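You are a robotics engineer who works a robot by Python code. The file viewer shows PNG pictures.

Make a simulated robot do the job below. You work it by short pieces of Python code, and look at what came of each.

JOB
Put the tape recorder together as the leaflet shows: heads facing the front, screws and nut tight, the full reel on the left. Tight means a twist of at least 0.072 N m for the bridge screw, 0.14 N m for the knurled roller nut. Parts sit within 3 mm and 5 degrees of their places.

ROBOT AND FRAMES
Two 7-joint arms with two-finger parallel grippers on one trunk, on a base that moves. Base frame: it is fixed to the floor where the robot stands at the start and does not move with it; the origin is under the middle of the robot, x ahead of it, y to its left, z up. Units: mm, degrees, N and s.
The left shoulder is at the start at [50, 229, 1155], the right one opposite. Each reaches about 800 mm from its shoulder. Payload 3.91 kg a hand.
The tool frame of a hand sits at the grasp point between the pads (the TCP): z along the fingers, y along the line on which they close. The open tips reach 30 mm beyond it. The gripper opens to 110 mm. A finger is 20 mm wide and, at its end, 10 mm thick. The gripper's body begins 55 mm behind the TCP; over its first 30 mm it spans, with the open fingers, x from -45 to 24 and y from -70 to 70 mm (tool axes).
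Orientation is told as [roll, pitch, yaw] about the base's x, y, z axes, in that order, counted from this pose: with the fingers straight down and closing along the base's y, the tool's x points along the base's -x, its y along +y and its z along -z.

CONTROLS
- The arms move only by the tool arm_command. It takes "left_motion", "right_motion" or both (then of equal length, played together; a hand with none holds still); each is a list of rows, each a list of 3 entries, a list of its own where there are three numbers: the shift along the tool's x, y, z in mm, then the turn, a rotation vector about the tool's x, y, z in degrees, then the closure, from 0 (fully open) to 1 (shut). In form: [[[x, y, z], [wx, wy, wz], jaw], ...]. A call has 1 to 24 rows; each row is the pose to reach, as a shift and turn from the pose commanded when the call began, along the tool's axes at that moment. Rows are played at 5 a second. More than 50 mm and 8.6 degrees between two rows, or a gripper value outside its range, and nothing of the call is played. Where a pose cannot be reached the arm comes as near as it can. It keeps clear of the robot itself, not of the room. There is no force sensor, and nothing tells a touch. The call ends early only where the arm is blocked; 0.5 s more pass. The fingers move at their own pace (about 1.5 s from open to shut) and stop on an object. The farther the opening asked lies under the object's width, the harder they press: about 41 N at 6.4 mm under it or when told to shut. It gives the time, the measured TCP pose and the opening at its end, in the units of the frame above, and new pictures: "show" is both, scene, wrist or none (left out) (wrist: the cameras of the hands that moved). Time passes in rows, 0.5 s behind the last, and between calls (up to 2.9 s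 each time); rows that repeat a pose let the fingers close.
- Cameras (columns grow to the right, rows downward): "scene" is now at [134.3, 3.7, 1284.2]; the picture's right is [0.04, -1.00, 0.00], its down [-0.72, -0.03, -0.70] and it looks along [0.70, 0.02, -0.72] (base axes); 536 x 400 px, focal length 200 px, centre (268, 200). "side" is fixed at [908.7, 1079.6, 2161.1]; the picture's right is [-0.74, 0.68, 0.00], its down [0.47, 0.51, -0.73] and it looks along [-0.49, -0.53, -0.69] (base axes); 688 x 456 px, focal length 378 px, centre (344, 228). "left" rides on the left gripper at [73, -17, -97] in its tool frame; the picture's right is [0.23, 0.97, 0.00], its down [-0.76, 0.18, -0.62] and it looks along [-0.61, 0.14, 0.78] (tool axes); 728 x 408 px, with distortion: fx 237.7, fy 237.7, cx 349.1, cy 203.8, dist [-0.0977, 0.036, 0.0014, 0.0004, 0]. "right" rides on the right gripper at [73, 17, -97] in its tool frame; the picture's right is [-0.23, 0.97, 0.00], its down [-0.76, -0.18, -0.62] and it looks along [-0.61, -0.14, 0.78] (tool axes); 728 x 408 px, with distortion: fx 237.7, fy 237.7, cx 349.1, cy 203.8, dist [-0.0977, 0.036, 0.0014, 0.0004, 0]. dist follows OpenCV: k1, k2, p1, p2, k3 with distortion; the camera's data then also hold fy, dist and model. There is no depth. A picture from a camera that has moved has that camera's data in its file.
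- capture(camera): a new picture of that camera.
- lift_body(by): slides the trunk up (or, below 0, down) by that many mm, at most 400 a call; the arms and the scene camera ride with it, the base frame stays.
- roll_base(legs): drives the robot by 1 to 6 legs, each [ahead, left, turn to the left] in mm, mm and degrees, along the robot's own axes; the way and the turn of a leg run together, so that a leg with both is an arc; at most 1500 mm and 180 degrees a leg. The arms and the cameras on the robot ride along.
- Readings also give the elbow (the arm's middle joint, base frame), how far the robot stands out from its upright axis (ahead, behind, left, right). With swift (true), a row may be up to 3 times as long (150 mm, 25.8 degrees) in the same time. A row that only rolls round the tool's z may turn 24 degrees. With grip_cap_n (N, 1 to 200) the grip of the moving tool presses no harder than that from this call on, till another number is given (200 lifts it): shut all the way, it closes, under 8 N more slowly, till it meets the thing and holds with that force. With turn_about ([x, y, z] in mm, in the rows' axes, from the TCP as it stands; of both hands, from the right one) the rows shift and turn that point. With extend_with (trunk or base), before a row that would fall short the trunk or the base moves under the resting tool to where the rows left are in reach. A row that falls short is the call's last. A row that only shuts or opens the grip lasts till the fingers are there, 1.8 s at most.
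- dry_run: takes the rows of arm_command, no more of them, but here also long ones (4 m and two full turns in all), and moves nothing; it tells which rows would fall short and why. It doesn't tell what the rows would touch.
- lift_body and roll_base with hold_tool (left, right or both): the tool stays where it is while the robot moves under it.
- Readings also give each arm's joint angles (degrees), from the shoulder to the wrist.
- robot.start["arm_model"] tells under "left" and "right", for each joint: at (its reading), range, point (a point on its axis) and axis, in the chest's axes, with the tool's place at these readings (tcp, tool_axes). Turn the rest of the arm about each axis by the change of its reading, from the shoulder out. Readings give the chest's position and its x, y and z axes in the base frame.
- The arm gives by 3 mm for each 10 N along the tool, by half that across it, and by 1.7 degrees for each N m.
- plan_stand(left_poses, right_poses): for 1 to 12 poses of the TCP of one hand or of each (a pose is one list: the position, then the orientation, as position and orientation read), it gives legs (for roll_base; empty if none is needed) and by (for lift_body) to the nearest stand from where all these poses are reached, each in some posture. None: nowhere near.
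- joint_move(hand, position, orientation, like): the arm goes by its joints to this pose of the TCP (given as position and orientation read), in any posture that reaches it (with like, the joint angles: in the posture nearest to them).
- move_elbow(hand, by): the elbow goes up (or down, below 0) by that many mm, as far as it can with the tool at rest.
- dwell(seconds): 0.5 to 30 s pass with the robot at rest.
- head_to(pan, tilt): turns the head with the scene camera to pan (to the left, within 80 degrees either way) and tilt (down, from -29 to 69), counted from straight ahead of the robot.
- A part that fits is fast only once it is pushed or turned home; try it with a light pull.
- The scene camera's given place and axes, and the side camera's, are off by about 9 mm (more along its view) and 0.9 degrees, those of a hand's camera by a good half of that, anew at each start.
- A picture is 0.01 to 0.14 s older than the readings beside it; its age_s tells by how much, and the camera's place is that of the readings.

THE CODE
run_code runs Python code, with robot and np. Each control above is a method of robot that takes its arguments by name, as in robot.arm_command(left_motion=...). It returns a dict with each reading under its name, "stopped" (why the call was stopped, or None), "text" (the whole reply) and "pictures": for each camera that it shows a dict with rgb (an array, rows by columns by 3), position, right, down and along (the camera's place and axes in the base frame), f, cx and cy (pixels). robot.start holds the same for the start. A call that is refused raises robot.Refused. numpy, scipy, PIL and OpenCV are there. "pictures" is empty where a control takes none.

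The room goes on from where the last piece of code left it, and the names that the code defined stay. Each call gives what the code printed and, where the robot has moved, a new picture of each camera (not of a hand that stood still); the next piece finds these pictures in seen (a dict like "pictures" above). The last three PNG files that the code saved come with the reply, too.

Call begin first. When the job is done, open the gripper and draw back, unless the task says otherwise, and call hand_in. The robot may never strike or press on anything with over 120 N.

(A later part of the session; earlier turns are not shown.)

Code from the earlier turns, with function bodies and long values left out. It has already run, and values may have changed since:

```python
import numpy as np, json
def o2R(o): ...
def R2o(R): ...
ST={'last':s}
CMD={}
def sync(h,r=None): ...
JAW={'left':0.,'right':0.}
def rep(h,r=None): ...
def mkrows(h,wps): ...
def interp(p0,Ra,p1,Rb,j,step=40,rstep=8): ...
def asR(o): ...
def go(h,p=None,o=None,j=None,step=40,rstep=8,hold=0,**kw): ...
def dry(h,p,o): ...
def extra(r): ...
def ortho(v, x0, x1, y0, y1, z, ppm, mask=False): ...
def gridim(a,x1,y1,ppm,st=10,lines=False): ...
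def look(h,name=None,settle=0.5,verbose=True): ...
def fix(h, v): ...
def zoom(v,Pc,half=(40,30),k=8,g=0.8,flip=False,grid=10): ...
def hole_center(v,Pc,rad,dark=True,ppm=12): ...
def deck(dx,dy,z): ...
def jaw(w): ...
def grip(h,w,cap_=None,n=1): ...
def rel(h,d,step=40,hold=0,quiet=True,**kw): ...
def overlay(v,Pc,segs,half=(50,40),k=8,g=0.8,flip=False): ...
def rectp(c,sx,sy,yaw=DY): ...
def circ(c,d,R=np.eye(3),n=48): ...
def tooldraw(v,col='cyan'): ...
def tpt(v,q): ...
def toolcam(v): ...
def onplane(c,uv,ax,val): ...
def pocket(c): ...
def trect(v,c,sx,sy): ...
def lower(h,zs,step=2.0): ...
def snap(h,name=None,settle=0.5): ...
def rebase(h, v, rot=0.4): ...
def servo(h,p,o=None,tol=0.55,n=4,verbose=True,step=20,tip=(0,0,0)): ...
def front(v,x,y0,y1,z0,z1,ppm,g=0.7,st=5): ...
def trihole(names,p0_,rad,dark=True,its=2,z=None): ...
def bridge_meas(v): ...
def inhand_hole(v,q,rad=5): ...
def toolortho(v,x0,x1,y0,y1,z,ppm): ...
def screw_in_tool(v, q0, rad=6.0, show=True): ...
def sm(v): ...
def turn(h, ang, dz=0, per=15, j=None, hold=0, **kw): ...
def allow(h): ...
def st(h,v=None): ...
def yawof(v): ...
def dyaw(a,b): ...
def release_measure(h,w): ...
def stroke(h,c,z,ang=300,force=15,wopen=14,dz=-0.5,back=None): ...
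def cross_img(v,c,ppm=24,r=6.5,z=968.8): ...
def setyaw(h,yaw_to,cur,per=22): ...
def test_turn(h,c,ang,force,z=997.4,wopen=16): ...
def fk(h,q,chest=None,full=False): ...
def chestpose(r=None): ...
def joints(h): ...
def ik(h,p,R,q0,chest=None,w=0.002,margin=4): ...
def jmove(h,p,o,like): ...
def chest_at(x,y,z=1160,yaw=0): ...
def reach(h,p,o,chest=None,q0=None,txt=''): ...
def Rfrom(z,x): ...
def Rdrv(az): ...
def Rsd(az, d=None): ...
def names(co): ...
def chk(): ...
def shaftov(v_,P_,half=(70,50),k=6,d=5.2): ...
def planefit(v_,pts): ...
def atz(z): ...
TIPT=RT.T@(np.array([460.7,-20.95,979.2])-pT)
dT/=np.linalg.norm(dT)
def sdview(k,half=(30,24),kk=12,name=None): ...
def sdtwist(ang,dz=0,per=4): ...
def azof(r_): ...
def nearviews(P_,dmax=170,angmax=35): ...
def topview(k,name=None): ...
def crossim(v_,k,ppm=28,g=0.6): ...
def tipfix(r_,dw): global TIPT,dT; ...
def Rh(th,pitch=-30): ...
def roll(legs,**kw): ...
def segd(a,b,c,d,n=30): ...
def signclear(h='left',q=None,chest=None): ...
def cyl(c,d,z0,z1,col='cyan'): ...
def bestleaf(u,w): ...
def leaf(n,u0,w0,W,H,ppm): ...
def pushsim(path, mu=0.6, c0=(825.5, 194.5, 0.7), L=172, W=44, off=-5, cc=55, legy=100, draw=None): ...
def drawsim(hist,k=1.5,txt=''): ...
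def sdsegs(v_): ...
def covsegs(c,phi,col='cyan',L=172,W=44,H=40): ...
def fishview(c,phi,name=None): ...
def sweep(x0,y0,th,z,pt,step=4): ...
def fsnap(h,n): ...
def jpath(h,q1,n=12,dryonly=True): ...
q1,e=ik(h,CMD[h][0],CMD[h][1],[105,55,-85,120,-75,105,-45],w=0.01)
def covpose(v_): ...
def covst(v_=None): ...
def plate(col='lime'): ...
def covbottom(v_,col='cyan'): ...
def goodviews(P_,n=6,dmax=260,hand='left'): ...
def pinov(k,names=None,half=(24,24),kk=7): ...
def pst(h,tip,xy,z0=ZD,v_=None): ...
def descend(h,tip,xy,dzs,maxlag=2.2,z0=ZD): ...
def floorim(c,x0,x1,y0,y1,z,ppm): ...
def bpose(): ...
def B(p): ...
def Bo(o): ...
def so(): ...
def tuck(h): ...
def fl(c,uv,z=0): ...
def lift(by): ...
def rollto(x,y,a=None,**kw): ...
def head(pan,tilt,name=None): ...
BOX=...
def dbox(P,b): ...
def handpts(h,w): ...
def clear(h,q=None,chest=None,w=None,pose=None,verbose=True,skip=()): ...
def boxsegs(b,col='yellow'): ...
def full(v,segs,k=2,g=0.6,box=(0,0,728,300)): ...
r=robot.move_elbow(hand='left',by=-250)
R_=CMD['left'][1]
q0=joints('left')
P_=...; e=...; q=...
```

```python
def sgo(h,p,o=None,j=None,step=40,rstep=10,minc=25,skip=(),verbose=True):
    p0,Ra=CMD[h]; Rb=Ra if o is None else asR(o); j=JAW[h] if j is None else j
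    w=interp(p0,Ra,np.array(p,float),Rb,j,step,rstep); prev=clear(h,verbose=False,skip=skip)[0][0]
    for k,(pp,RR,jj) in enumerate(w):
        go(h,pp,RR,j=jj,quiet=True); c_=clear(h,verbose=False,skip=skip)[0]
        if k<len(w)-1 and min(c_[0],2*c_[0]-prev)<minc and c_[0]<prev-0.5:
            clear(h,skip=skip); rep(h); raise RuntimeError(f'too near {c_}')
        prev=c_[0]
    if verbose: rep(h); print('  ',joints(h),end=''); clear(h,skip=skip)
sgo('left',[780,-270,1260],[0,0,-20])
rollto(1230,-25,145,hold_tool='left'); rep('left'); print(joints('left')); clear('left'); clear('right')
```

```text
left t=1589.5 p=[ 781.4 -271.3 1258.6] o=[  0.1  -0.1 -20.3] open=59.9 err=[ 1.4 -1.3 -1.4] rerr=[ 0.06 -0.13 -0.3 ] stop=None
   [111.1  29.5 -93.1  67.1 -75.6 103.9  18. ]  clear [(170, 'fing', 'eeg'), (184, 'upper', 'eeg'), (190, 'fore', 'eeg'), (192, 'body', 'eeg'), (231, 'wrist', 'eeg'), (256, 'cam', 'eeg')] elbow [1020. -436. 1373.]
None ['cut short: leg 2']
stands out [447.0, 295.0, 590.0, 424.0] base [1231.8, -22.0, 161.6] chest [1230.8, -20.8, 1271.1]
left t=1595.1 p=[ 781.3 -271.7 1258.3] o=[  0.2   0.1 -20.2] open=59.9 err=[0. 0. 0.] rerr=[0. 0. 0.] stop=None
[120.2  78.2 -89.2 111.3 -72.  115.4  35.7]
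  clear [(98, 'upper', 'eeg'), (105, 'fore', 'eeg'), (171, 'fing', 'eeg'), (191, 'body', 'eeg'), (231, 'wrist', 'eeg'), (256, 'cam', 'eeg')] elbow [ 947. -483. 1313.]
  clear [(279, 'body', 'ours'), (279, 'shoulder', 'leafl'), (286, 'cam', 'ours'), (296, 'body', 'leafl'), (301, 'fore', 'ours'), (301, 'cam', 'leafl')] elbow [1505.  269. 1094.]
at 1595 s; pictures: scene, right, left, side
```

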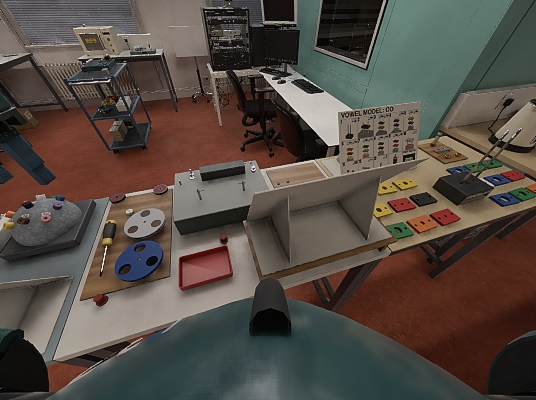

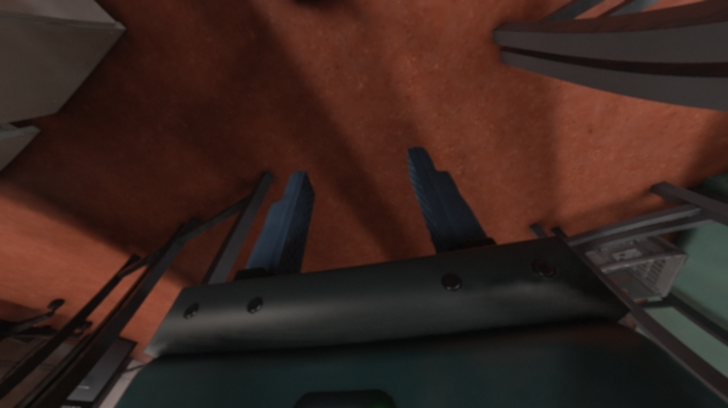

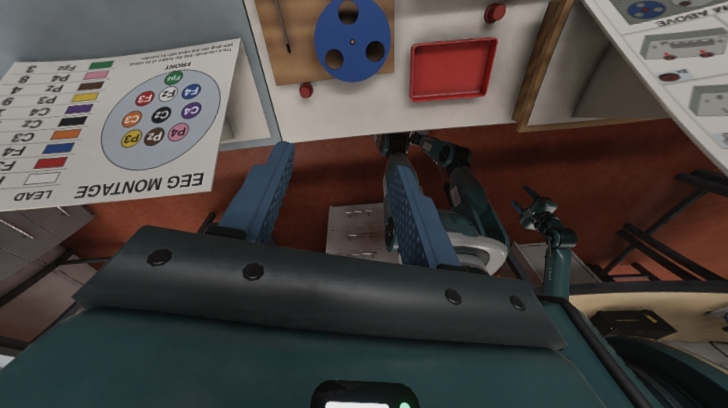

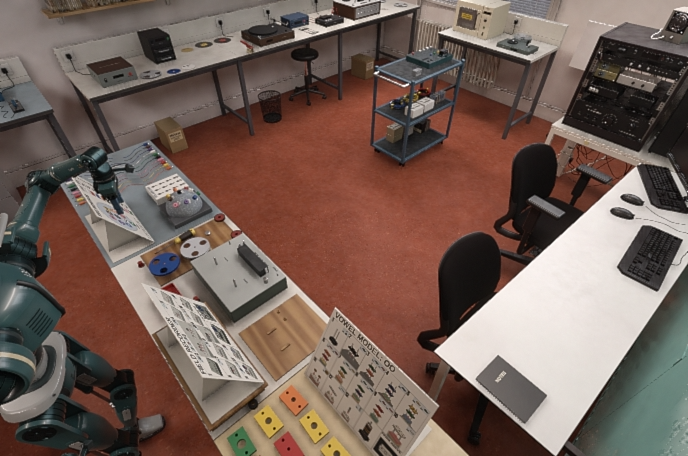

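```python
sgo('left',[620,-280,1120],[0,0,-10])
rollto(1165,-20,145,hold_tool='left'); rep('left'); print(joints('left')); clear('left'); clear('right')
v=look('left','sb0')
```

```text
left t=1599.9 p=[ 621.8 -283.1 1119.6] o=[  0.2   0.1 -10.1] open=59.9 err=[ 1.8 -3.1 -0.4] rerr=[ 0.21  0.06 -0.1 ] stop=None
   [100.8  64.3 -98.8  79.5 -85.5  91.6  23.4]  clear [(81, 'upper', 'eeg'), (88, 'fore', 'eeg'), (119, 'body', 'eeg'), (148, 'fing', 'deck'), (159, 'fing', 'eeg'), (161, 'wrist', 'eeg')] elbow [ 882. -431. 1298.]
None []
stands out [378.0, 295.0, 600.0, 425.0] base [1168.6, -19.8, 144.9] chest [1164.7, -20.1, 1265.8]
left t=1604.4 p=[ 621.7 -282.9 1119.1] o=[  0.3   0.1 -10. ] open=59.9 err=[0. 0. 0.] rerr=[0. 0. 0.] stop=None
[103.5 103.7 -92.7 108.7 -89.5 100.7  30.3]
  clear [(31, 'upper', 'eeg'), (38, 'fore', 'eeg'), (117, 'body', 'eeg'), (148, 'fing', 'deck'), (158, 'fing', 'eeg'), (160, 'wrist', 'eeg')] elbow [ 859. -459. 1252.]
  clear [(276, 'shoulder', 'leafl'), (294, 'cam', 'ours'), (299, 'upper', 'leafl'), (308, 'body', 'ours'), (309, 'cam', 'leafl'), (325, 'body', 'leafl')] elbow [1512.  179. 1092.]
sb0: 168 feats (108 ok), 2 labels [0.1 0. ]; tcp [ 621.3  -282.43 1120.05] o [  0.21   0.1  -10.03] d=[ 0.1   0.72  0.67  0.01  0.1  -0.04] sd=[0.23 0.21 0.18] vs cmd [-0.4   0.47  0.95]
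at 1605 s; pictures: scene, right, left, side
```

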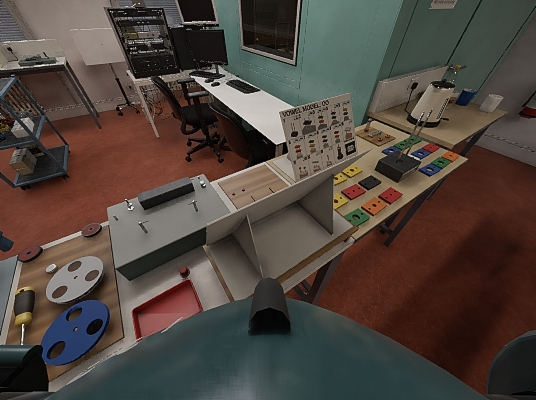

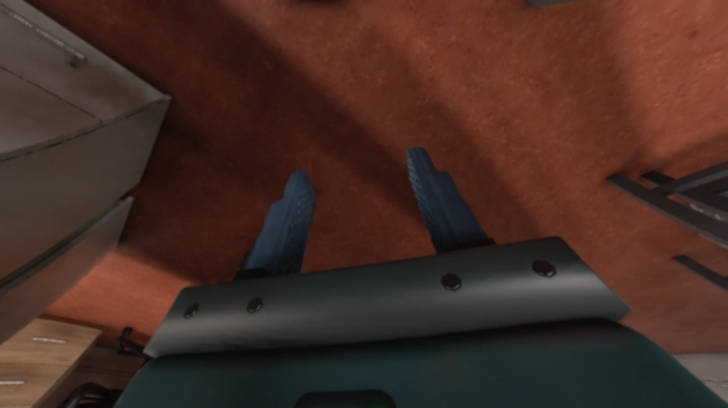

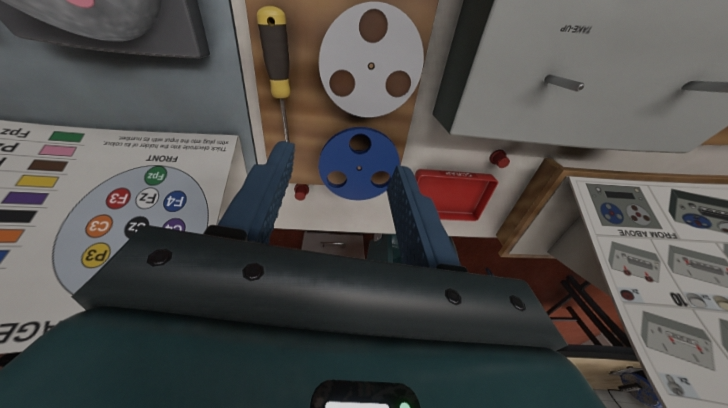

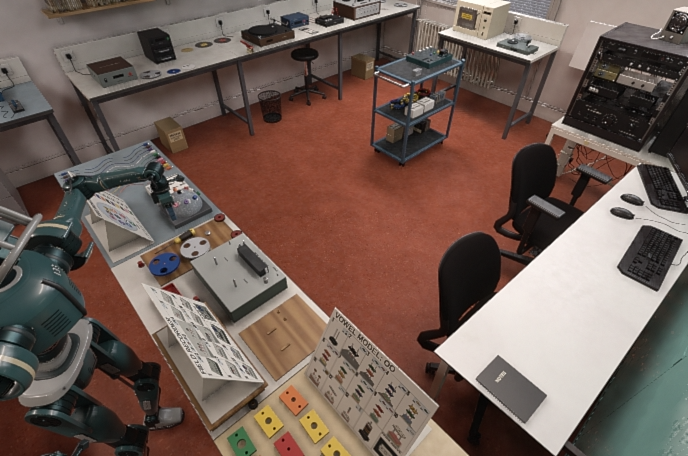

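```python
del BOX['eeg']
BOX['eeg1']=([690,-900,850],[900,-467,980]); BOX['eeg2']=([760,-900,850],[900,-467,1080]); BOX['eeg3']=([810,-900,850],[900,-467,1160])
SK=[(k,'ours') for k in ('fing','body','cam','wrist')]
sgo('left',[540,-300,1090],[0,-20,-3],skip=SK,j=jaw(52))
sgo('left',[550,-372,990],[0,-30,-1],skip=SK)
v=look('left','sb1')
gridim(ortho(v,500,780,-430,-300,874,4),780,-300,4,10).save('a.png')
```

```text
left t=1607.1 p=[ 539.9 -300.3 1091.1] o=[ -0.1 -20.2  -3.1] open=51.6 err=[-0.1 -0.3  1.1] rerr=[-0.1  -0.19 -0.13] stop=None
   [ 96.4  80.8 -97.4  66.9 -82.2 108.6  19. ]  clear [(84, 'upper', 'eeg3'), (91, 'fore', 'eeg3'), (145, 'upper', 'eeg2'), (146, 'fing', 'deck'), (152, 'fore', 'eeg2'), (175, 'body', 'deck')] elbow [ 761. -386. 1271.]
left t=1609.7 p=[ 552.9 -371.9  991.6] o=[  0.1 -30.1  -1.1] open=51.6 err=[2.9 0.1 1.6] rerr=[ 0.08 -0.1  -0.05] stop=None
   [  79.5   75.2 -103.1   44.9  -74.1  101.9    1.5]  clear [(85, 'upper', 'eeg3'), (92, 'fore', 'eeg3'), (129, 'fing', 'eeg1'), (132, 'upper', 'eeg2'), (135, 'fore', 'eeg2'), (153, 'body', 'eeg1')] elbow [ 744. -365. 1244.]
sb1: 354 feats (251 ok), 0 labels []; tcp [ 552.42 -371.92  991.86] o [  0.03 -30.02  -1.13] d=[-0.66 -0.06 -0.12  0.01  0.05 -0.04] sd=[0.24 0.26 0.24] vs cmd [2.42 0.08 1.86]
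at 1610 s; pictures: scene, left, side, a.png
```

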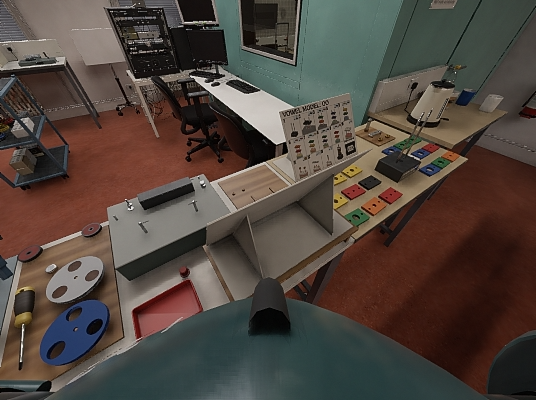

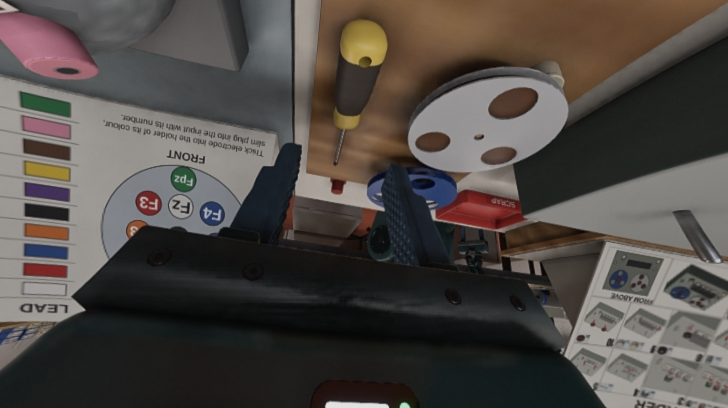

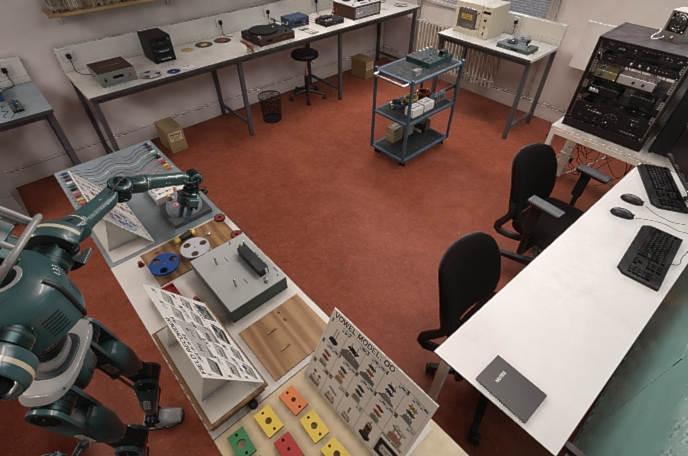

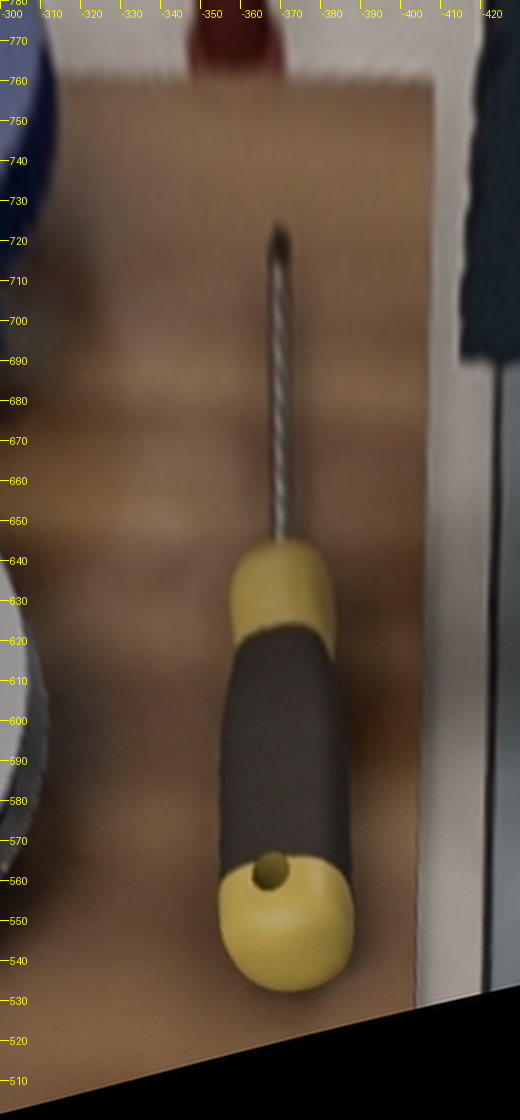

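```python
r=robot.lift_body(by=-35,hold_tool='left'); ST['last']=r; sync('right'); print(extra(r)); so(); clear('left',skip=SK)
sgo('left',[550,-371.5,925],[0,-30,0],skip=SK,step=25)
v=servo('left',[550.3,-371.5,912],[0,-30,0])
print(dry('left',[550.3,-371.5,890.3],[0,-30,0]) if 0 else '')
gridim(ortho(v,500,680,-430,-300,874,4),680,-300,4,10).save('a.png'); print(joints('left'))
```

```text
[]
stands out [434.0, 295.0, 748.0, 424.0] base [1168.6, -19.8, 144.9] chest [1165.8, -20.8, 1232.4]
  clear [(64, 'upper', 'eeg3'), (71, 'fore', 'eeg3'), (108, 'upper', 'eeg2'), (114, 'fore', 'eeg2'), (128, 'fing', 'eeg1'), (153, 'body', 'eeg1')] elbow [ 751. -374. 1223.]
left t=1613.5 p=[ 552.2 -370.9  927.3] o=[  0.1 -30.   -0.1] open=51.6 err=[2.2 0.6 2.3] rerr=[ 0.09 -0.   -0.05] stop=None
   [  75.3   72.1 -105.6   40.4  -69.4   97.9   -0.1]  clear [(78, 'upper', 'eeg3'), (85, 'fore', 'eeg3'), (104, 'upper', 'eeg2'), (108, 'fore', 'eeg2'), (128, 'fing', 'eeg1'), (129, 'body', 'eeg1')] elbow [ 738. -353. 1198.]
 l1432 err [2.28 0.85 2.21] rerr [ 0.03  0.   -0.19] sd [0.29 0.33 0.29] open 51.6
 l1433 err [ 0.03 -0.41  0.3 ] rerr [ 0.02 -0.   -0.21] sd [0.31 0.33 0.31] open 51.6

[  72.4   69.9 -105.6   36.9  -67.8   96.4   -2. ]
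at 1616 s; pictures: scene, right, left, side, a.png
```

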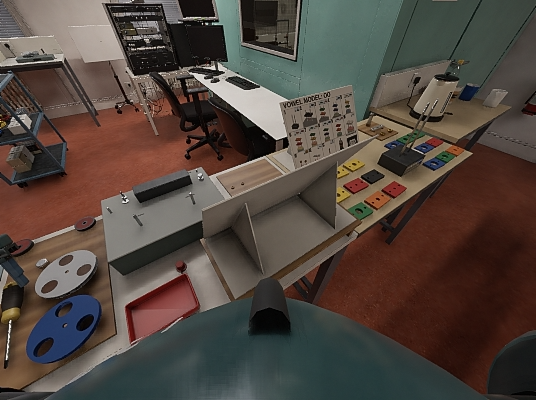

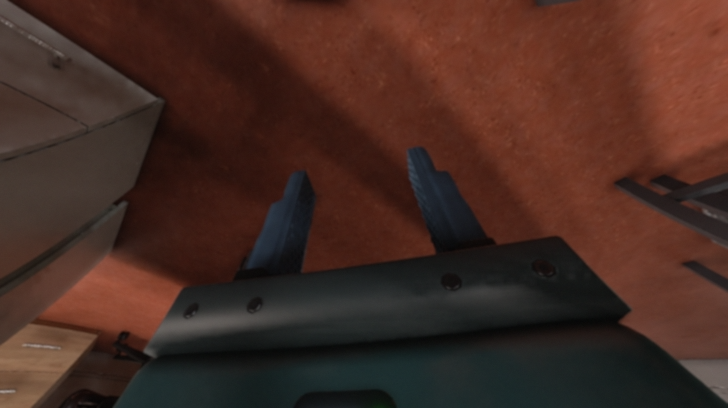

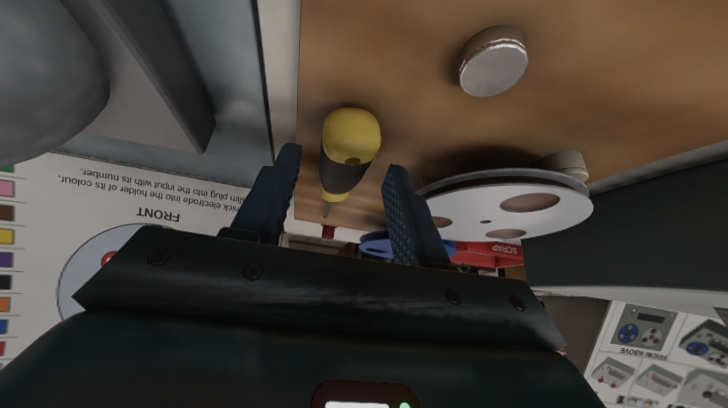

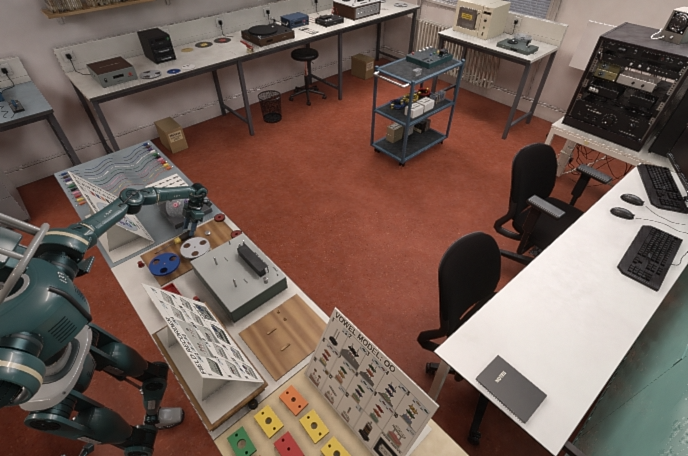

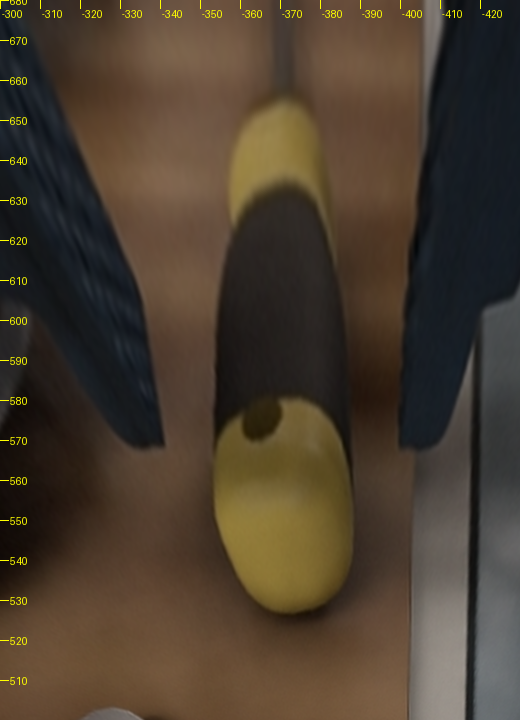

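```python
rel('left',[0,0.5,-21],step=7); v=look('left','sb2')
grip('left',0,200,2); rep('left'); v=look('left','sb3'); SDPICK=(v['T'][0].copy(),v['T'][1].copy(),CMD['left'][0].copy())
rel('left',[0,0,70],step=15); v=look('left','sb4'); rep('left'); clear('left',skip=SK)
print(TIPT,dT)
overlay(v,tpt(v,TIPT),[([tpt(v,TIPT)],'cyan')],half=(50,45),k=8).save('a.png')
```

```text
sb2: 121 feats (76 ok), 0 labels []; tcp [ 550.84 -371.79  891.32] o [  0.03 -30.01  -0.25] d=[-0.44 -0.84  0.21 -0.04 -0.01 -0.09] sd=[0.31 0.42 0.32] vs cmd [ 0.51 -0.37  0.02]
left t=1618.1 p=[ 551.7 -370.3  890.7] o=[  0.1 -30.   -0.2] open=32.6 err=[ 1.37  1.11 -0.6 ] rerr=[ 0.09 -0.   -0.15] stop=None
sb3: 128 feats (72 ok), 0 labels []; tcp [ 551.27 -371.44  891.27] o [  0.07 -30.01  -0.22] d=[-0.   -0.52  0.07 -0.02 -0.02 -0.06] sd=[0.35 0.41 0.34] vs cmd [ 0.93 -0.02 -0.03]
sb4: 286 feats (200 ok), 0 labels []; tcp [ 550.27 -372.12  960.56] o [  0.06 -29.89  -0.21] d=[-0.04 -0.44  0.27 -0.08 -0.03 -0.07] sd=[0.29 0.31 0.3 ] vs cmd [-0.07 -0.71 -0.74]
left t=1620.6 p=[ 550.  -371.8  959.3] o=[  0.2 -29.9  -0.2] open=32.6 err=[-0.33 -0.39 -2.  ] rerr=[ 0.17  0.1  -0.1 ] stop=None
  clear [(70, 'upper', 'eeg3'), (77, 'fore', 'eeg3'), (105, 'upper', 'eeg2'), (110, 'fore', 'eeg2'), (134, 'fing', 'eeg1'), (139, 'body', 'eeg1')] elbow [ 744. -364. 1211.]
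[-152.23   -0.17  115.26] [-0.85 -0.    0.53]
at 1621 s; pictures: scene, left, side, a.png
```

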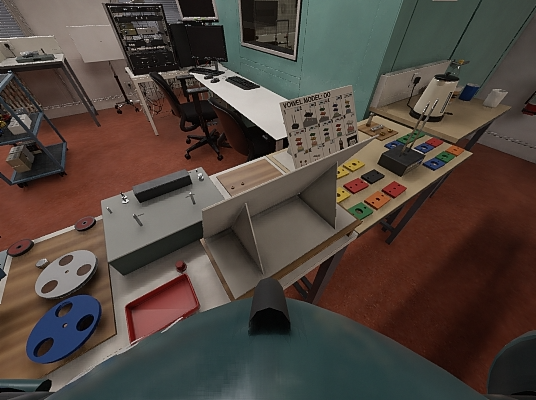

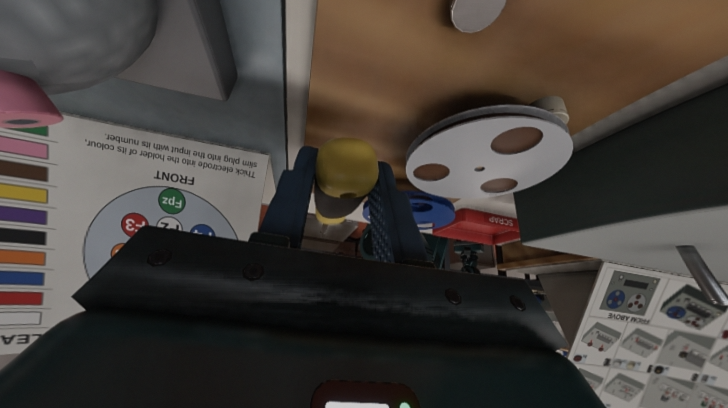

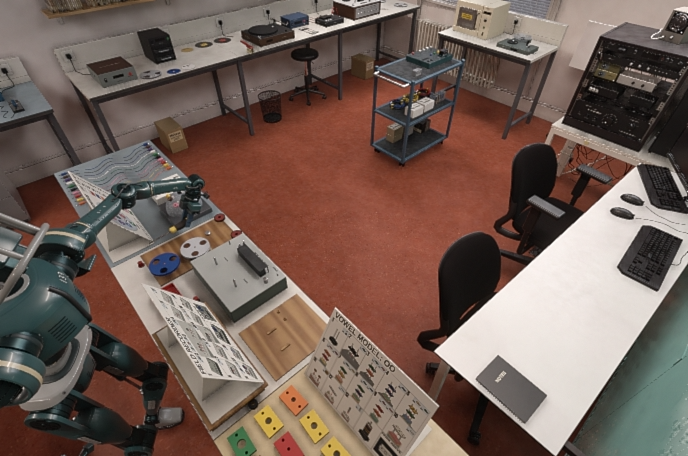

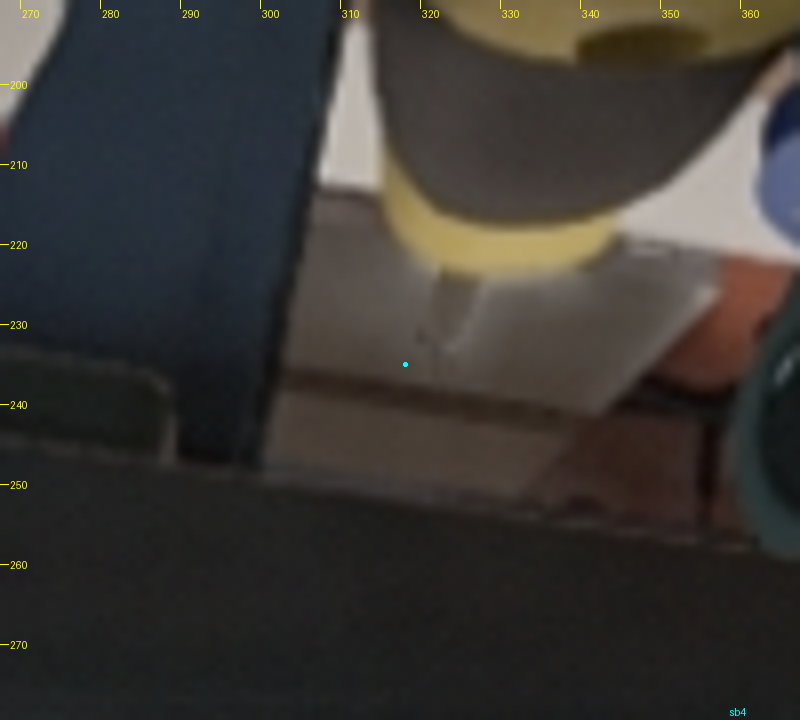

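```python
TIPL=np.array([-150.,4.,115.]); DL=np.array([-0.85,0.02,0.527])
_hp=handpts
def handpts(h,w):
    d=_hp(h,w)
    if HOLD.get(h)=='sd': d['shaft']=np.array([TIPL-DL*s for s in np.linspace(0,95,12)]); d['handle']=np.array([TIPL-DL*s+17*(np.cos(a)*np.array([0,1,0])+np.sin(a)*np.cross(DL,[0,1,0])) for s in (100,120,150,190) for a in np.arange(0,6.28,0.785)])
    return d
HOLD={'left':'sd'}
lift(40)
sgo('left',[550,-280,1090],[0,-25,-10],skip=SK)
rollto(1320,-20,145); clear('left')
sgo('left',[760,-180,1090],[0,-25,-80],skip=SK,rstep=15)
sgo('left',[900,-160,1090],[0,-20,-120],skip=SK,rstep=15)
```

```text
None [] [-491.0, 12.0]
stands out [435.0, 295.0, 751.0, 425.0] base [1168.6, -19.8, 144.9] chest [1165.2, -21.4, 1269.6]
left t=1624.8 p=[ 549.3 -279.4 1090.7] o=[ -0.1 -25.2  -9.8] open=32.6 err=[-0.7  0.6  0.7] rerr=[-0.12 -0.18  0.16] stop=None
   [ 95.6  77.7 -98.6  67.7 -80.9 111.9  16.3]  clear [(96, 'upper', 'eeg3'), (103, 'fore', 'eeg3'), (139, 'fing', 'deck'), (149, 'handle', 'deck'), (154, 'upper', 'eeg2'), (161, 'fore', 'eeg2')] elbow [ 751. -375. 1275.]
None []
stands out [477.0, 295.0, 655.0, 426.0] base [1317.2, -23.9, 144.8] chest [1315.9, -20.6, 1269.0]
  clear [(86, 'upper', 'eeg3'), (93, 'fore', 'eeg3'), (145, 'fing', 'deck'), (151, 'body', 'eeg2'), (151, 'handle', 'deck'), (154, 'upper', 'eeg2')] elbow [ 901. -373. 1275.]
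left t=1631.3 p=[ 761.6 -180.3 1089.2] o=[ -0.1 -24.9 -80. ] open=32.6 err=[ 1.6 -0.3 -0.8] rerr=[ 0.08  0.11 -0.04] stop=None
   [ 94.4  75.4 -96.4 104.8 -96.5 111.6 -16.6]  clear [(92, 'upper', 'eeg3'), (99, 'fore', 'eeg3'), (106, 'shaft', 'eeg2'), (106, 'shaft', 'eeg3'), (109, 'cam', 'leafl'), (117, 'fing', 'deck')] elbow [ 894. -364. 1274.]
left t=1634.8 p=[ 897.  -159.9 1090.5] o=[   0.2  -19.9 -120.1] open=32.6 err=[-3.   0.1  0.5] rerr=[-0.01 -0.21 -0.03] stop=None
   [ 93.3  85.3 -93.4 143.7 -98.8 107.5 -27.8]  clear [(68, 'upper', 'eeg3'), (75, 'fore', 'eeg3'), (94, 'cam', 'leafl'), (139, 'body', 'leafl'), (141, 'upper', 'eeg2'), (143, 'wrist', 'leafl')] elbow [ 929. -404. 1270.]
at 1635 s; pictures: scene, right, left, side
```

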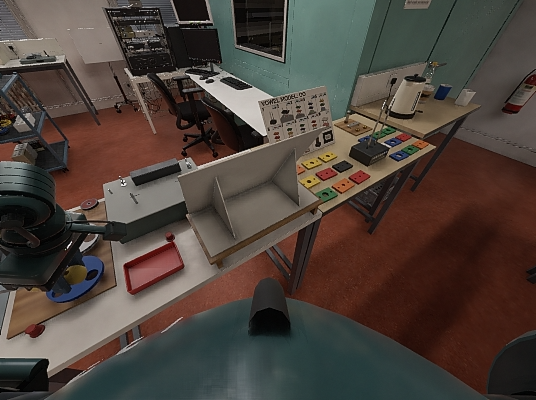

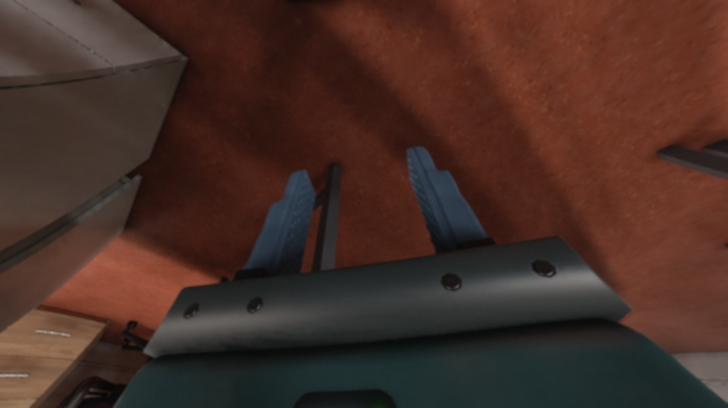

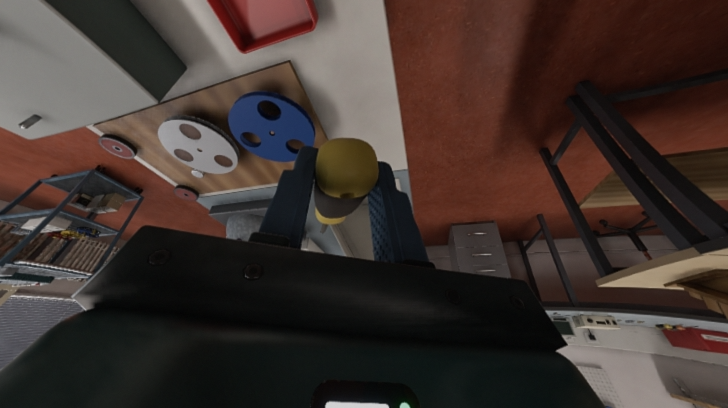

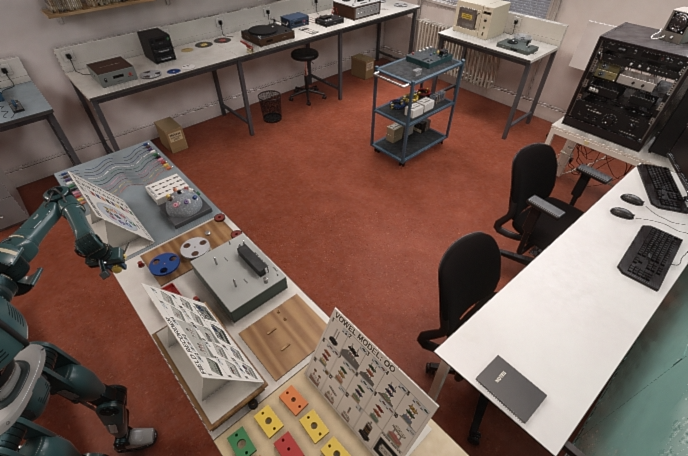

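```python
sgo('left',[895,-165,1080],[0,-12,-85],skip=SK,rstep=15)
rollto(1320,-20,180); clear('left'); print(joints('left'))
cz=ST['last']['chest position'][2]
sgo('left',B([260,330,900]),Bo([0,-12,90]))
sgo('left',B([200,350,cz-560]),Bo([0,-12,90])); so()
```

```text
left t=1637.4 p=[ 895.4 -165.8 1081. ] o=[ -0.1 -12.  -85.1] open=32.6 err=[ 0.4 -0.8  1. ] rerr=[-0.01  0.1  -0.12] stop=None
   [ 90.8  90.1 -91.6 137.8 -91.1 101.5  -2.3]  clear [(66, 'upper', 'eeg3'), (73, 'fore', 'eeg3'), (114, 'cam', 'leafl'), (133, 'shaft', 'eeg2'), (133, 'shaft', 'eeg3'), (134, 'shaft', 'eeg1')] elbow [ 948. -421. 1269.]
None []
stands out [361.0, 295.0, 602.0, 425.0] base [1324.5, -20.1, 179.5] chest [1323.6, -17.3, 1270.5]
  clear [(111, 'body', 'eeg3'), (122, 'body', 'eeg2'), (134, 'wrist', 'eeg3'), (148, 'cam', 'eeg3'), (149, 'fing', 'eeg3'), (151, 'fing', 'eeg2')] elbow [1250. -556. 1270.]
[ 90.8  90.3 -91.6 137.9 -91.3 101.4  -2.4]
left t=1643.1 p=[1062.1 -351.   899.2] o=[  0.  -12.  -90.8] open=32.6 err=[ 0.47 -3.18 -0.8 ] rerr=[-0.  -0.  -0.3] stop=None
   [  67.2   76.7 -110.7  131.6 -130.7   74.3  -23.8]  clear [(115, 'fing', 'ours'), (120, 'body', 'ours'), (123, 'handle', 'ours'), (126, 'body', 'eeg1'), (126, 'body', 'eeg2'), (126, 'body', 'eeg3')] elbow [1190. -542. 1230.]
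left t=1646.6 p=[1121.9 -368.8  708.8] o=[  0.  -12.1 -90.7] open=32.6 err=[ 0.45 -0.46 -1.7 ] rerr=[-0.1  0.  -0.2] stop=None
   [  44.7   59.1 -120.   102.8 -153.2   51.    -6.1]  clear [(125, 'body', 'ours'), (146, 'fore', 'ours'), (148, 'wrist', 'ours'), (157, 'cam', 'ours'), (164, 'fing', 'ours'), (172, 'body', 'eeg1')] elbow [1152. -501. 1140.]
stands out [295.0, 295.0, 557.0, 425.0] base [1324.4, -20.1, 179.5] chest [1322.4, -17.1, 1270.4]
at 1647 s; pictures: scene, right, left, side
```

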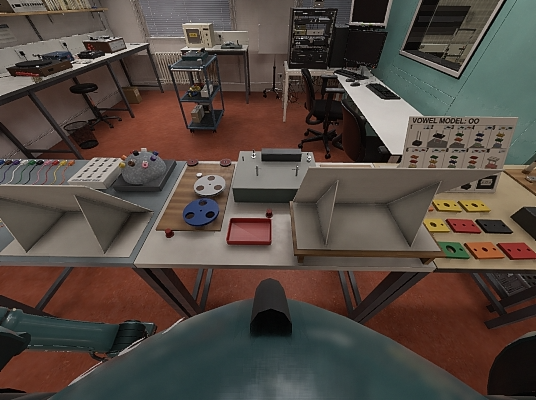

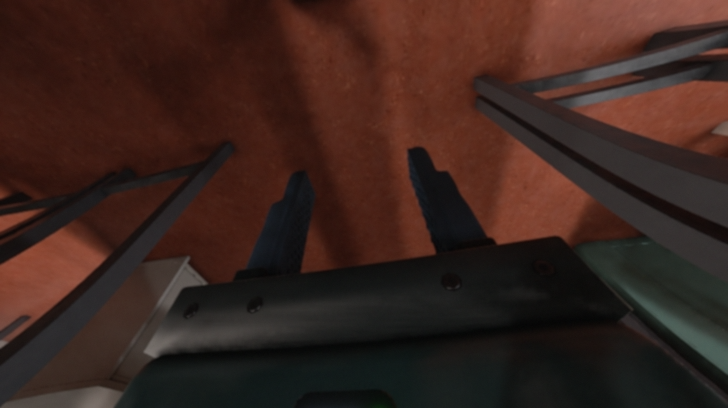

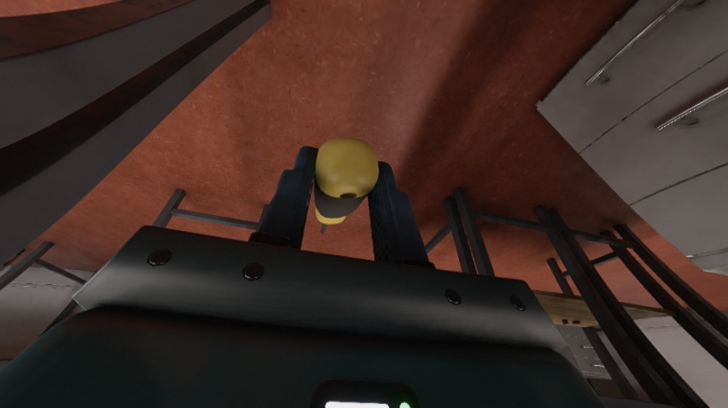

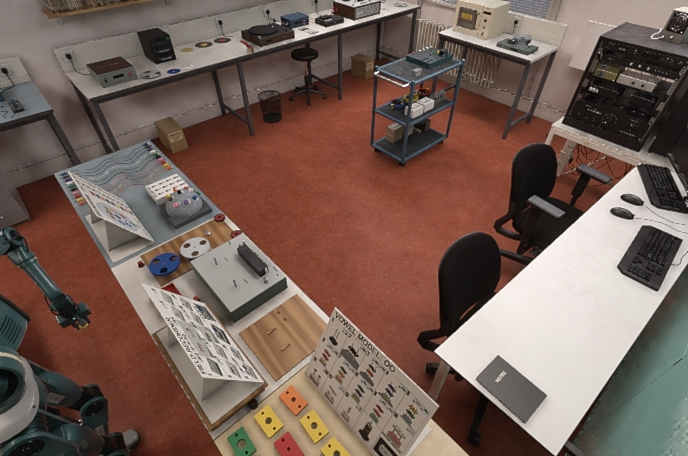

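```python
r=robot.move_elbow(hand='left',by=-200); ST['last']=r; print(extra(r),joints('left'),r['left_elbow']); clear('left')
cz=ST['last']['chest position'][2]
go('right',B([150,-360,cz-480]),Bo([0,0,-90]),quiet=False); print(joints('right'))
sgo('left',B([200,360,cz-500]),Bo([0,-12,90])); so()
rollto(1320,930,180); clear('left')
lift(-250); clear('left')
```

```text
['left hand out of reach, approached as far as the arm can: row 1'] [ -23.6   44.5  -25.9  103.1 -163.8   68.4  -53.7] [1342.0, -459.2, 1051.7]
  clear [(127, 'body', 'ours'), (148, 'fore', 'ours'), (150, 'wrist', 'ours'), (160, 'cam', 'ours'), (167, 'fing', 'ours'), (173, 'body', 'eeg1')] elbow [1344. -458. 1054.]
right t=1650.1 p=[1181.3  338.5  788.8] o=[ 0.2  0.2 89.4] open=59.7 err=[ 3.65 -2.7  -0.4 ] rerr=[-0.2  0.2 -0.1] stop=None
[ -49.4   34.1    7.9  121.8 -150.5   71.5  -78. ]
left t=1651.4 p=[1123.8 -379.9  769.6] o=[  0.  -12.1 -90.7] open=32.6 err=[ 2.43 -1.56  0.4 ] rerr=[-0.1  0.  -0.2] stop=None
   [ -29.3   52.4  -19.9  115.6 -158.5   73.9  -51.3]  clear [(128, 'body', 'ours'), (151, 'wrist', 'ours'), (160, 'cam', 'ours'), (163, 'body', 'eeg1'), (163, 'body', 'eeg2'), (163, 'body', 'eeg3')] elbow [1347. -489. 1090.]
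stands out [295.0, 295.0, 545.0, 472.0] base [1324.5, -20.1, 179.5] chest [1323.2, -18.6, 1268.7]
None []
stands out [295.0, 295.0, 545.0, 471.0] base [1327.4, 926.0, 179.0] chest [1328.6, 925.5, 1269.2]
  clear [(114, 'body', 'top'), (132, 'body', 'ours'), (138, 'wrist', 'top'), (144, 'body', 'apron'), (147, 'cam', 'top'), (147, 'body', 'leafl')] elbow [1349.  455. 1089.]
None [] [-239.0, 264.0]
stands out [295.0, 295.0, 544.0, 472.0] base [1327.4, 926.1, 179.0] chest [1327.8, 925.3, 1023.3]
  clear [(144, 'body', 'leg2'), (148, 'body', 'leg'), (163, 'fore', 'top'), (170, 'fore', 'leg'), (170, 'wrist', 'top'), (173, 'wrist', 'leg')] elbow [1348.  456.  842.]
at 1664 s; pictures: scene, right, left, side
```

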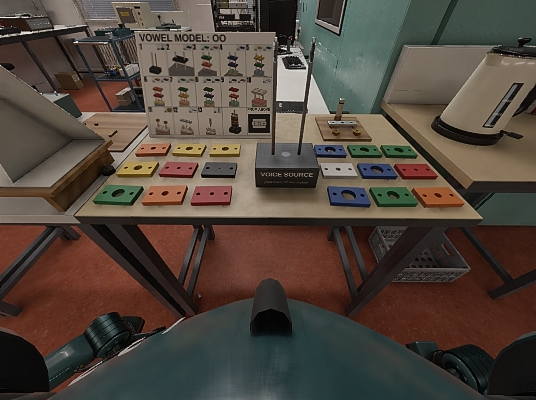

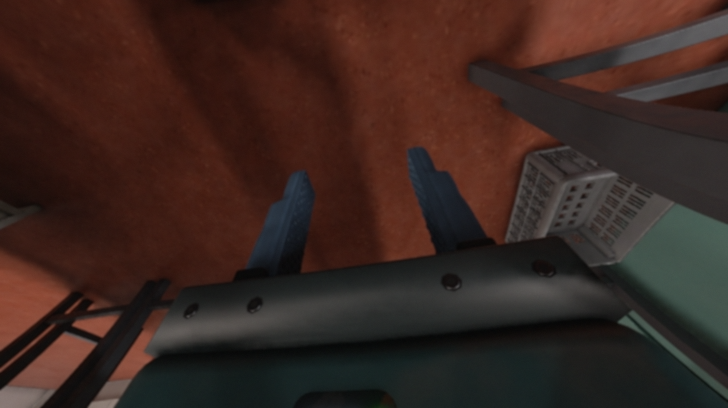

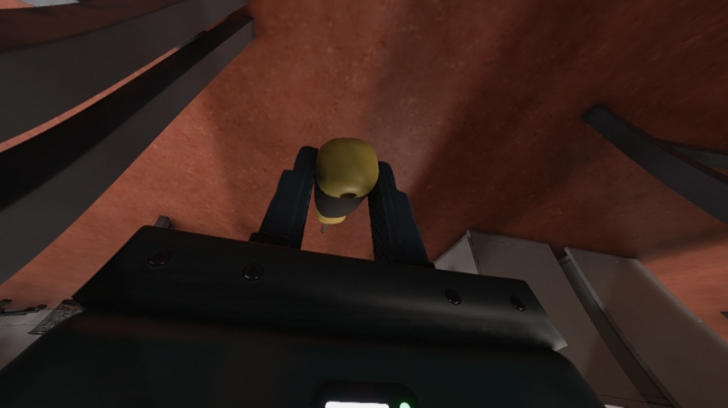

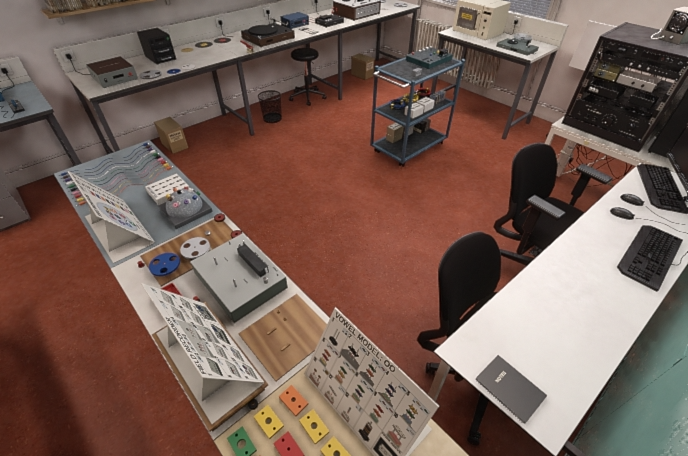

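```python
lift(-238); clear('left')
rollto(1320,950,165); clear('left'); rep('left'); print(joints('left'))
def tippose(tip,yaw,pitch=-18):
    R=o2R([0,pitch,yaw]); return np.array(tip,float)-R@TIPL,R
def drypath(h,poses):
    w=[(np.array(p,float),asR(o),JAW[h]) for p,o in poses]; print(robot.dry_run(**{h+'_motion':mkrows(h,w)})['text'])
path=[(np.array([1060,650,250.]),o2R([0,-15,-150])),(np.array([1010,690,200.]),o2R([0,-18,-165])),tippose([790,620,60],-152),tippose([798,535,30],-152),tippose([798,535,4],-152),tippose([765,597,4],-152)]
drypath('left',path)
q=joints('left')
for p,R in path:
    q,e=ik('left',p,R,q,w=0.02); print(np.round(p),np.round(q),'%.1f'%e,end=''); clear('left',q,pose=(p,R))
```

```text
None [] [-1.0, 502.0]
stands out [295.0, 295.0, 545.0, 472.0] base [1327.4, 926.1, 179.0] chest [1327.8, 925.9, 783.0]
  clear [(144, 'body', 'leg2'), (149, 'body', 'leg'), (170, 'fore', 'leg'), (173, 'wrist', 'leg'), (181, 'wrist', 'leg2'), (182, 'fore', 'leg2')] elbow [1348.  455.  603.]
None []
stands out [295.0, 295.0, 544.0, 472.0] base [1320.7, 951.9, 165.1] chest [1321.4, 950.1, 782.6]
  clear [(84, 'shaft', 'leg2'), (96, 'body', 'leg'), (99, 'shaft', 'leg'), (101, 'handle', 'leg'), (121, 'handle', 'leg2'), (129, 'wrist', 'leg')] elbow [1228.  489.  602.]
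left t=1669.1 p=[1037.4  650.   281.7] o=[   0.1  -12.1 -104.8] open=32.6 err=[0. 0. 0.] rerr=[0. 0. 0.] stop=None
[ -29.    52.2  -20.3  115.2 -158.6   73.7  -51.4]
left hand would fall short: row 1, 2, 3, 4, 5 (row 1: the arm would meet the robot's body; short by 30.0 mm and 34.0 degrees; another posture of the arm reaches the last pose; with extend_with the robot looks for a place from which the rows are in reach)
[1060.  650.  250.] [ -35.   55.  -22.  111. -160.   55.  -93.] 21.4  clear [(6, 'shaft', 'leg'), (53, 'shaft', 'str'), (62, 'shaft', 'leg2'), (96, 'handle', 'leg'), (129, 'handle', 'leg2'), (146, 'fore', 'leg')] elbow [1237.  478.  620.]
[1010.  690.  200.] [  12.   58.  -77.   97. -160.   48.  -83.] 24.8  clear [(85, 'shaft', 'leg'), (86, 'shaft', 'str'), (97, 'handle', 'leg'), (113, 'body', 'leg'), (116, 'fore', 'leg'), (120, 'handle', 'str')] elbow [1107.  508.  607.]
[945. 707. 123.] [  45.   34. -131.   69. -160.   36.  -33.] 0.6  clear [(58, 'upper', 'leg'), (60, 'shaft', 'floor'), (65, 'fore', 'leg'), (67, 'handle', 'floor'), (89, 'shaft', 'str'), (90, 'body', 'leg')] elbow [1000.  632.  586.]
[953. 622.  93.] [  18.   42.  -85.   55. -160.   26.  -72.] 6.4  clear [(8, 'handle', 'leg'), (13, 'shaft', 'leg'), (30, 'shaft', 'floor'), (37, 'handle', 'floor'), (47, 'body', 'leg'), (54, 'fing', 'leg')] elbow [1092.  575.  551.]
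[953. 622.  67.] [  18.   35.  -86.   43. -160.   20.  -72.] 4.3  clear [(4, 'shaft', 'floor'), (8, 'handle', 'leg'), (11, 'handle', 'floor'), (13, 'shaft', 'leg'), (34, 'fing', 'floor'), (47, 'body', 'leg')] elbow [1094.  605.  531.]
[920. 684.  67.] [  22.   28.  -86.   39. -158.   26.  -73.] 0.0  clear [(4, 'shaft', 'floor'), (11, 'handle', 'floor'), (34, 'fing', 'floor'), (57, 'body', 'leg'), (71, 'handle', 'leg'), (82, 'shaft', 'leg')] elbow [1079.  644.  521.]
at 1669 s; pictures: scene, right, left, side
```

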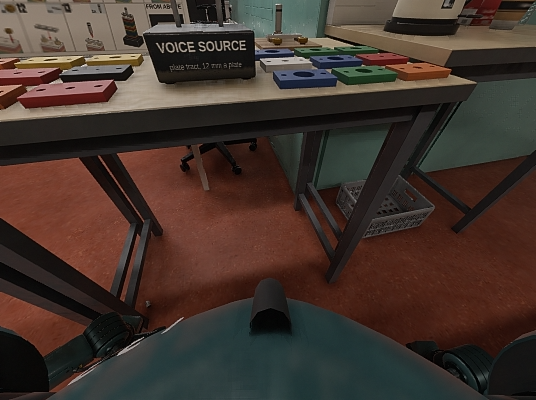

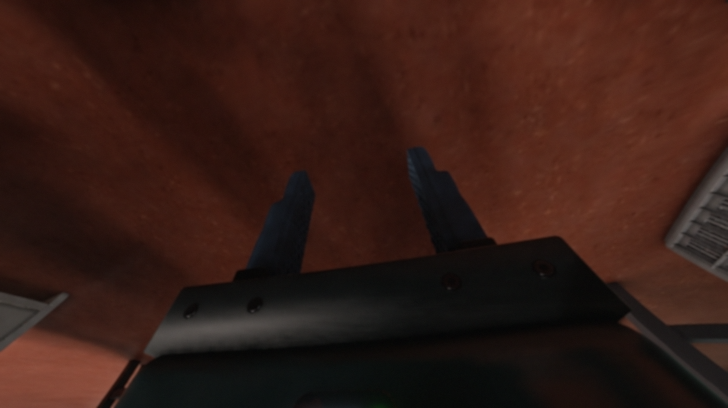

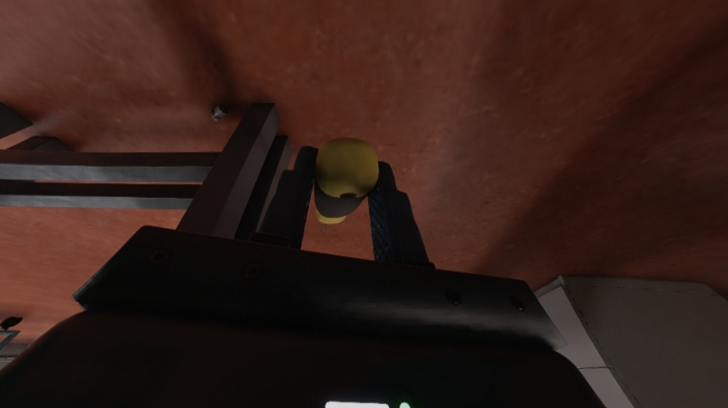

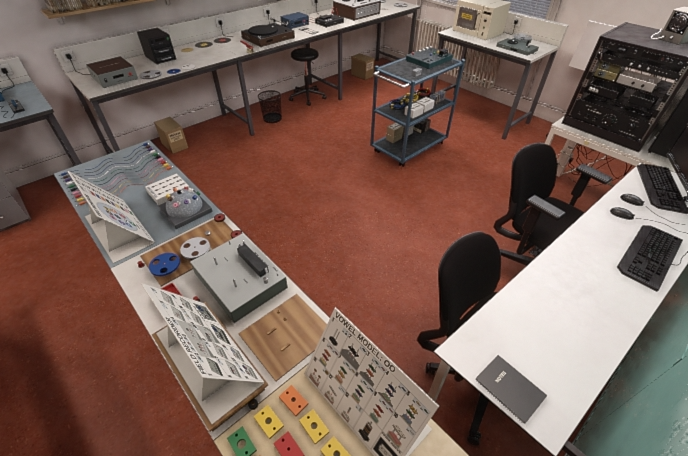

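```python
rollto(1330,1000,180); lift(150); clear('left')
sgo('left',B([140,420,260]),Bo([0,-15,80]))
q0=joints('left'); q1=q0.copy(); q1[4]+=180; q1[5]*=-1; q1[6]+=180 if q1[6]<0 else -180
for k in range(0,11):
    qq=q0+(q1-q0)*k/10; p,R=fk('left',qq); print(np.round(p),np.round(p+R@TIPL),np.round(R2o(R)),end=' '); c_=clear('left',qq,verbose=False); print([(round(d),a,b) for d,a,b in c_[:2]])
print(q0,q1)
```

```text
None []
stands out [295.0, 295.0, 544.0, 472.0] base [1330.6, 999.0, -179.8] chest [1330.0, 999.4, 782.2]
None [] [-152.0, 351.0]
stands out [295.0, 295.0, 546.0, 472.0] base [1330.6, 998.9, -179.8] chest [1329.6, 999.1, 930.5]
  clear [(163, 'body', 'leg'), (182, 'body', 'leg2'), (199, 'wrist', 'leg'), (200, 'fore', 'leg'), (208, 'fing', 'leg'), (212, 'handle', 'leg')] elbow [1358.  528.  751.]
EXTRA ['left hand out of reach, approached as far as the arm can: row 1 (row 1: joint 5 at its end (1 is at the shoulder); short by 8.0 mm and 1.0 degrees)']
left t=1677.5 p=[1176.5  591.7  302.9] o=[  0.5 -14.2 -97.1] open=32.6 err=[-3.97  1.85  8.62] rerr=[ 0.13 -0.55  0.88] stop=None
Traceback (most recent call last):
  File "code225", line 2, in <module>
    sgo('left',B([140,420,260]),Bo([0,-15,80]))
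    ~~~^^^^^^^^^^^^^^^^^^^^^^^^^^^^^^^^^^^^^^^^
  File "code216", line 5, in sgo
    go(h,pp,RR,j=jj,quiet=True); c_=clear(h,verbose=False,skip=skip)[0]
    ~~^^^^^^^^^^^^^^^^^^^^^^^^^
  File "code3", line 45, in go
    return play(h,w,**kw)
  File "code7", line 15, in play
    rep(h); sync(h); raise RuntimeError('stopped: '+str(r['stopped']))
                     ^^^^^^^^^^^^^^^^^^^^^^^^^^^^^^^^^^^^^^^^^^^^^^^^^
RuntimeError: stopped: None
at 1677 s; pictures: scene, right, left, side
```

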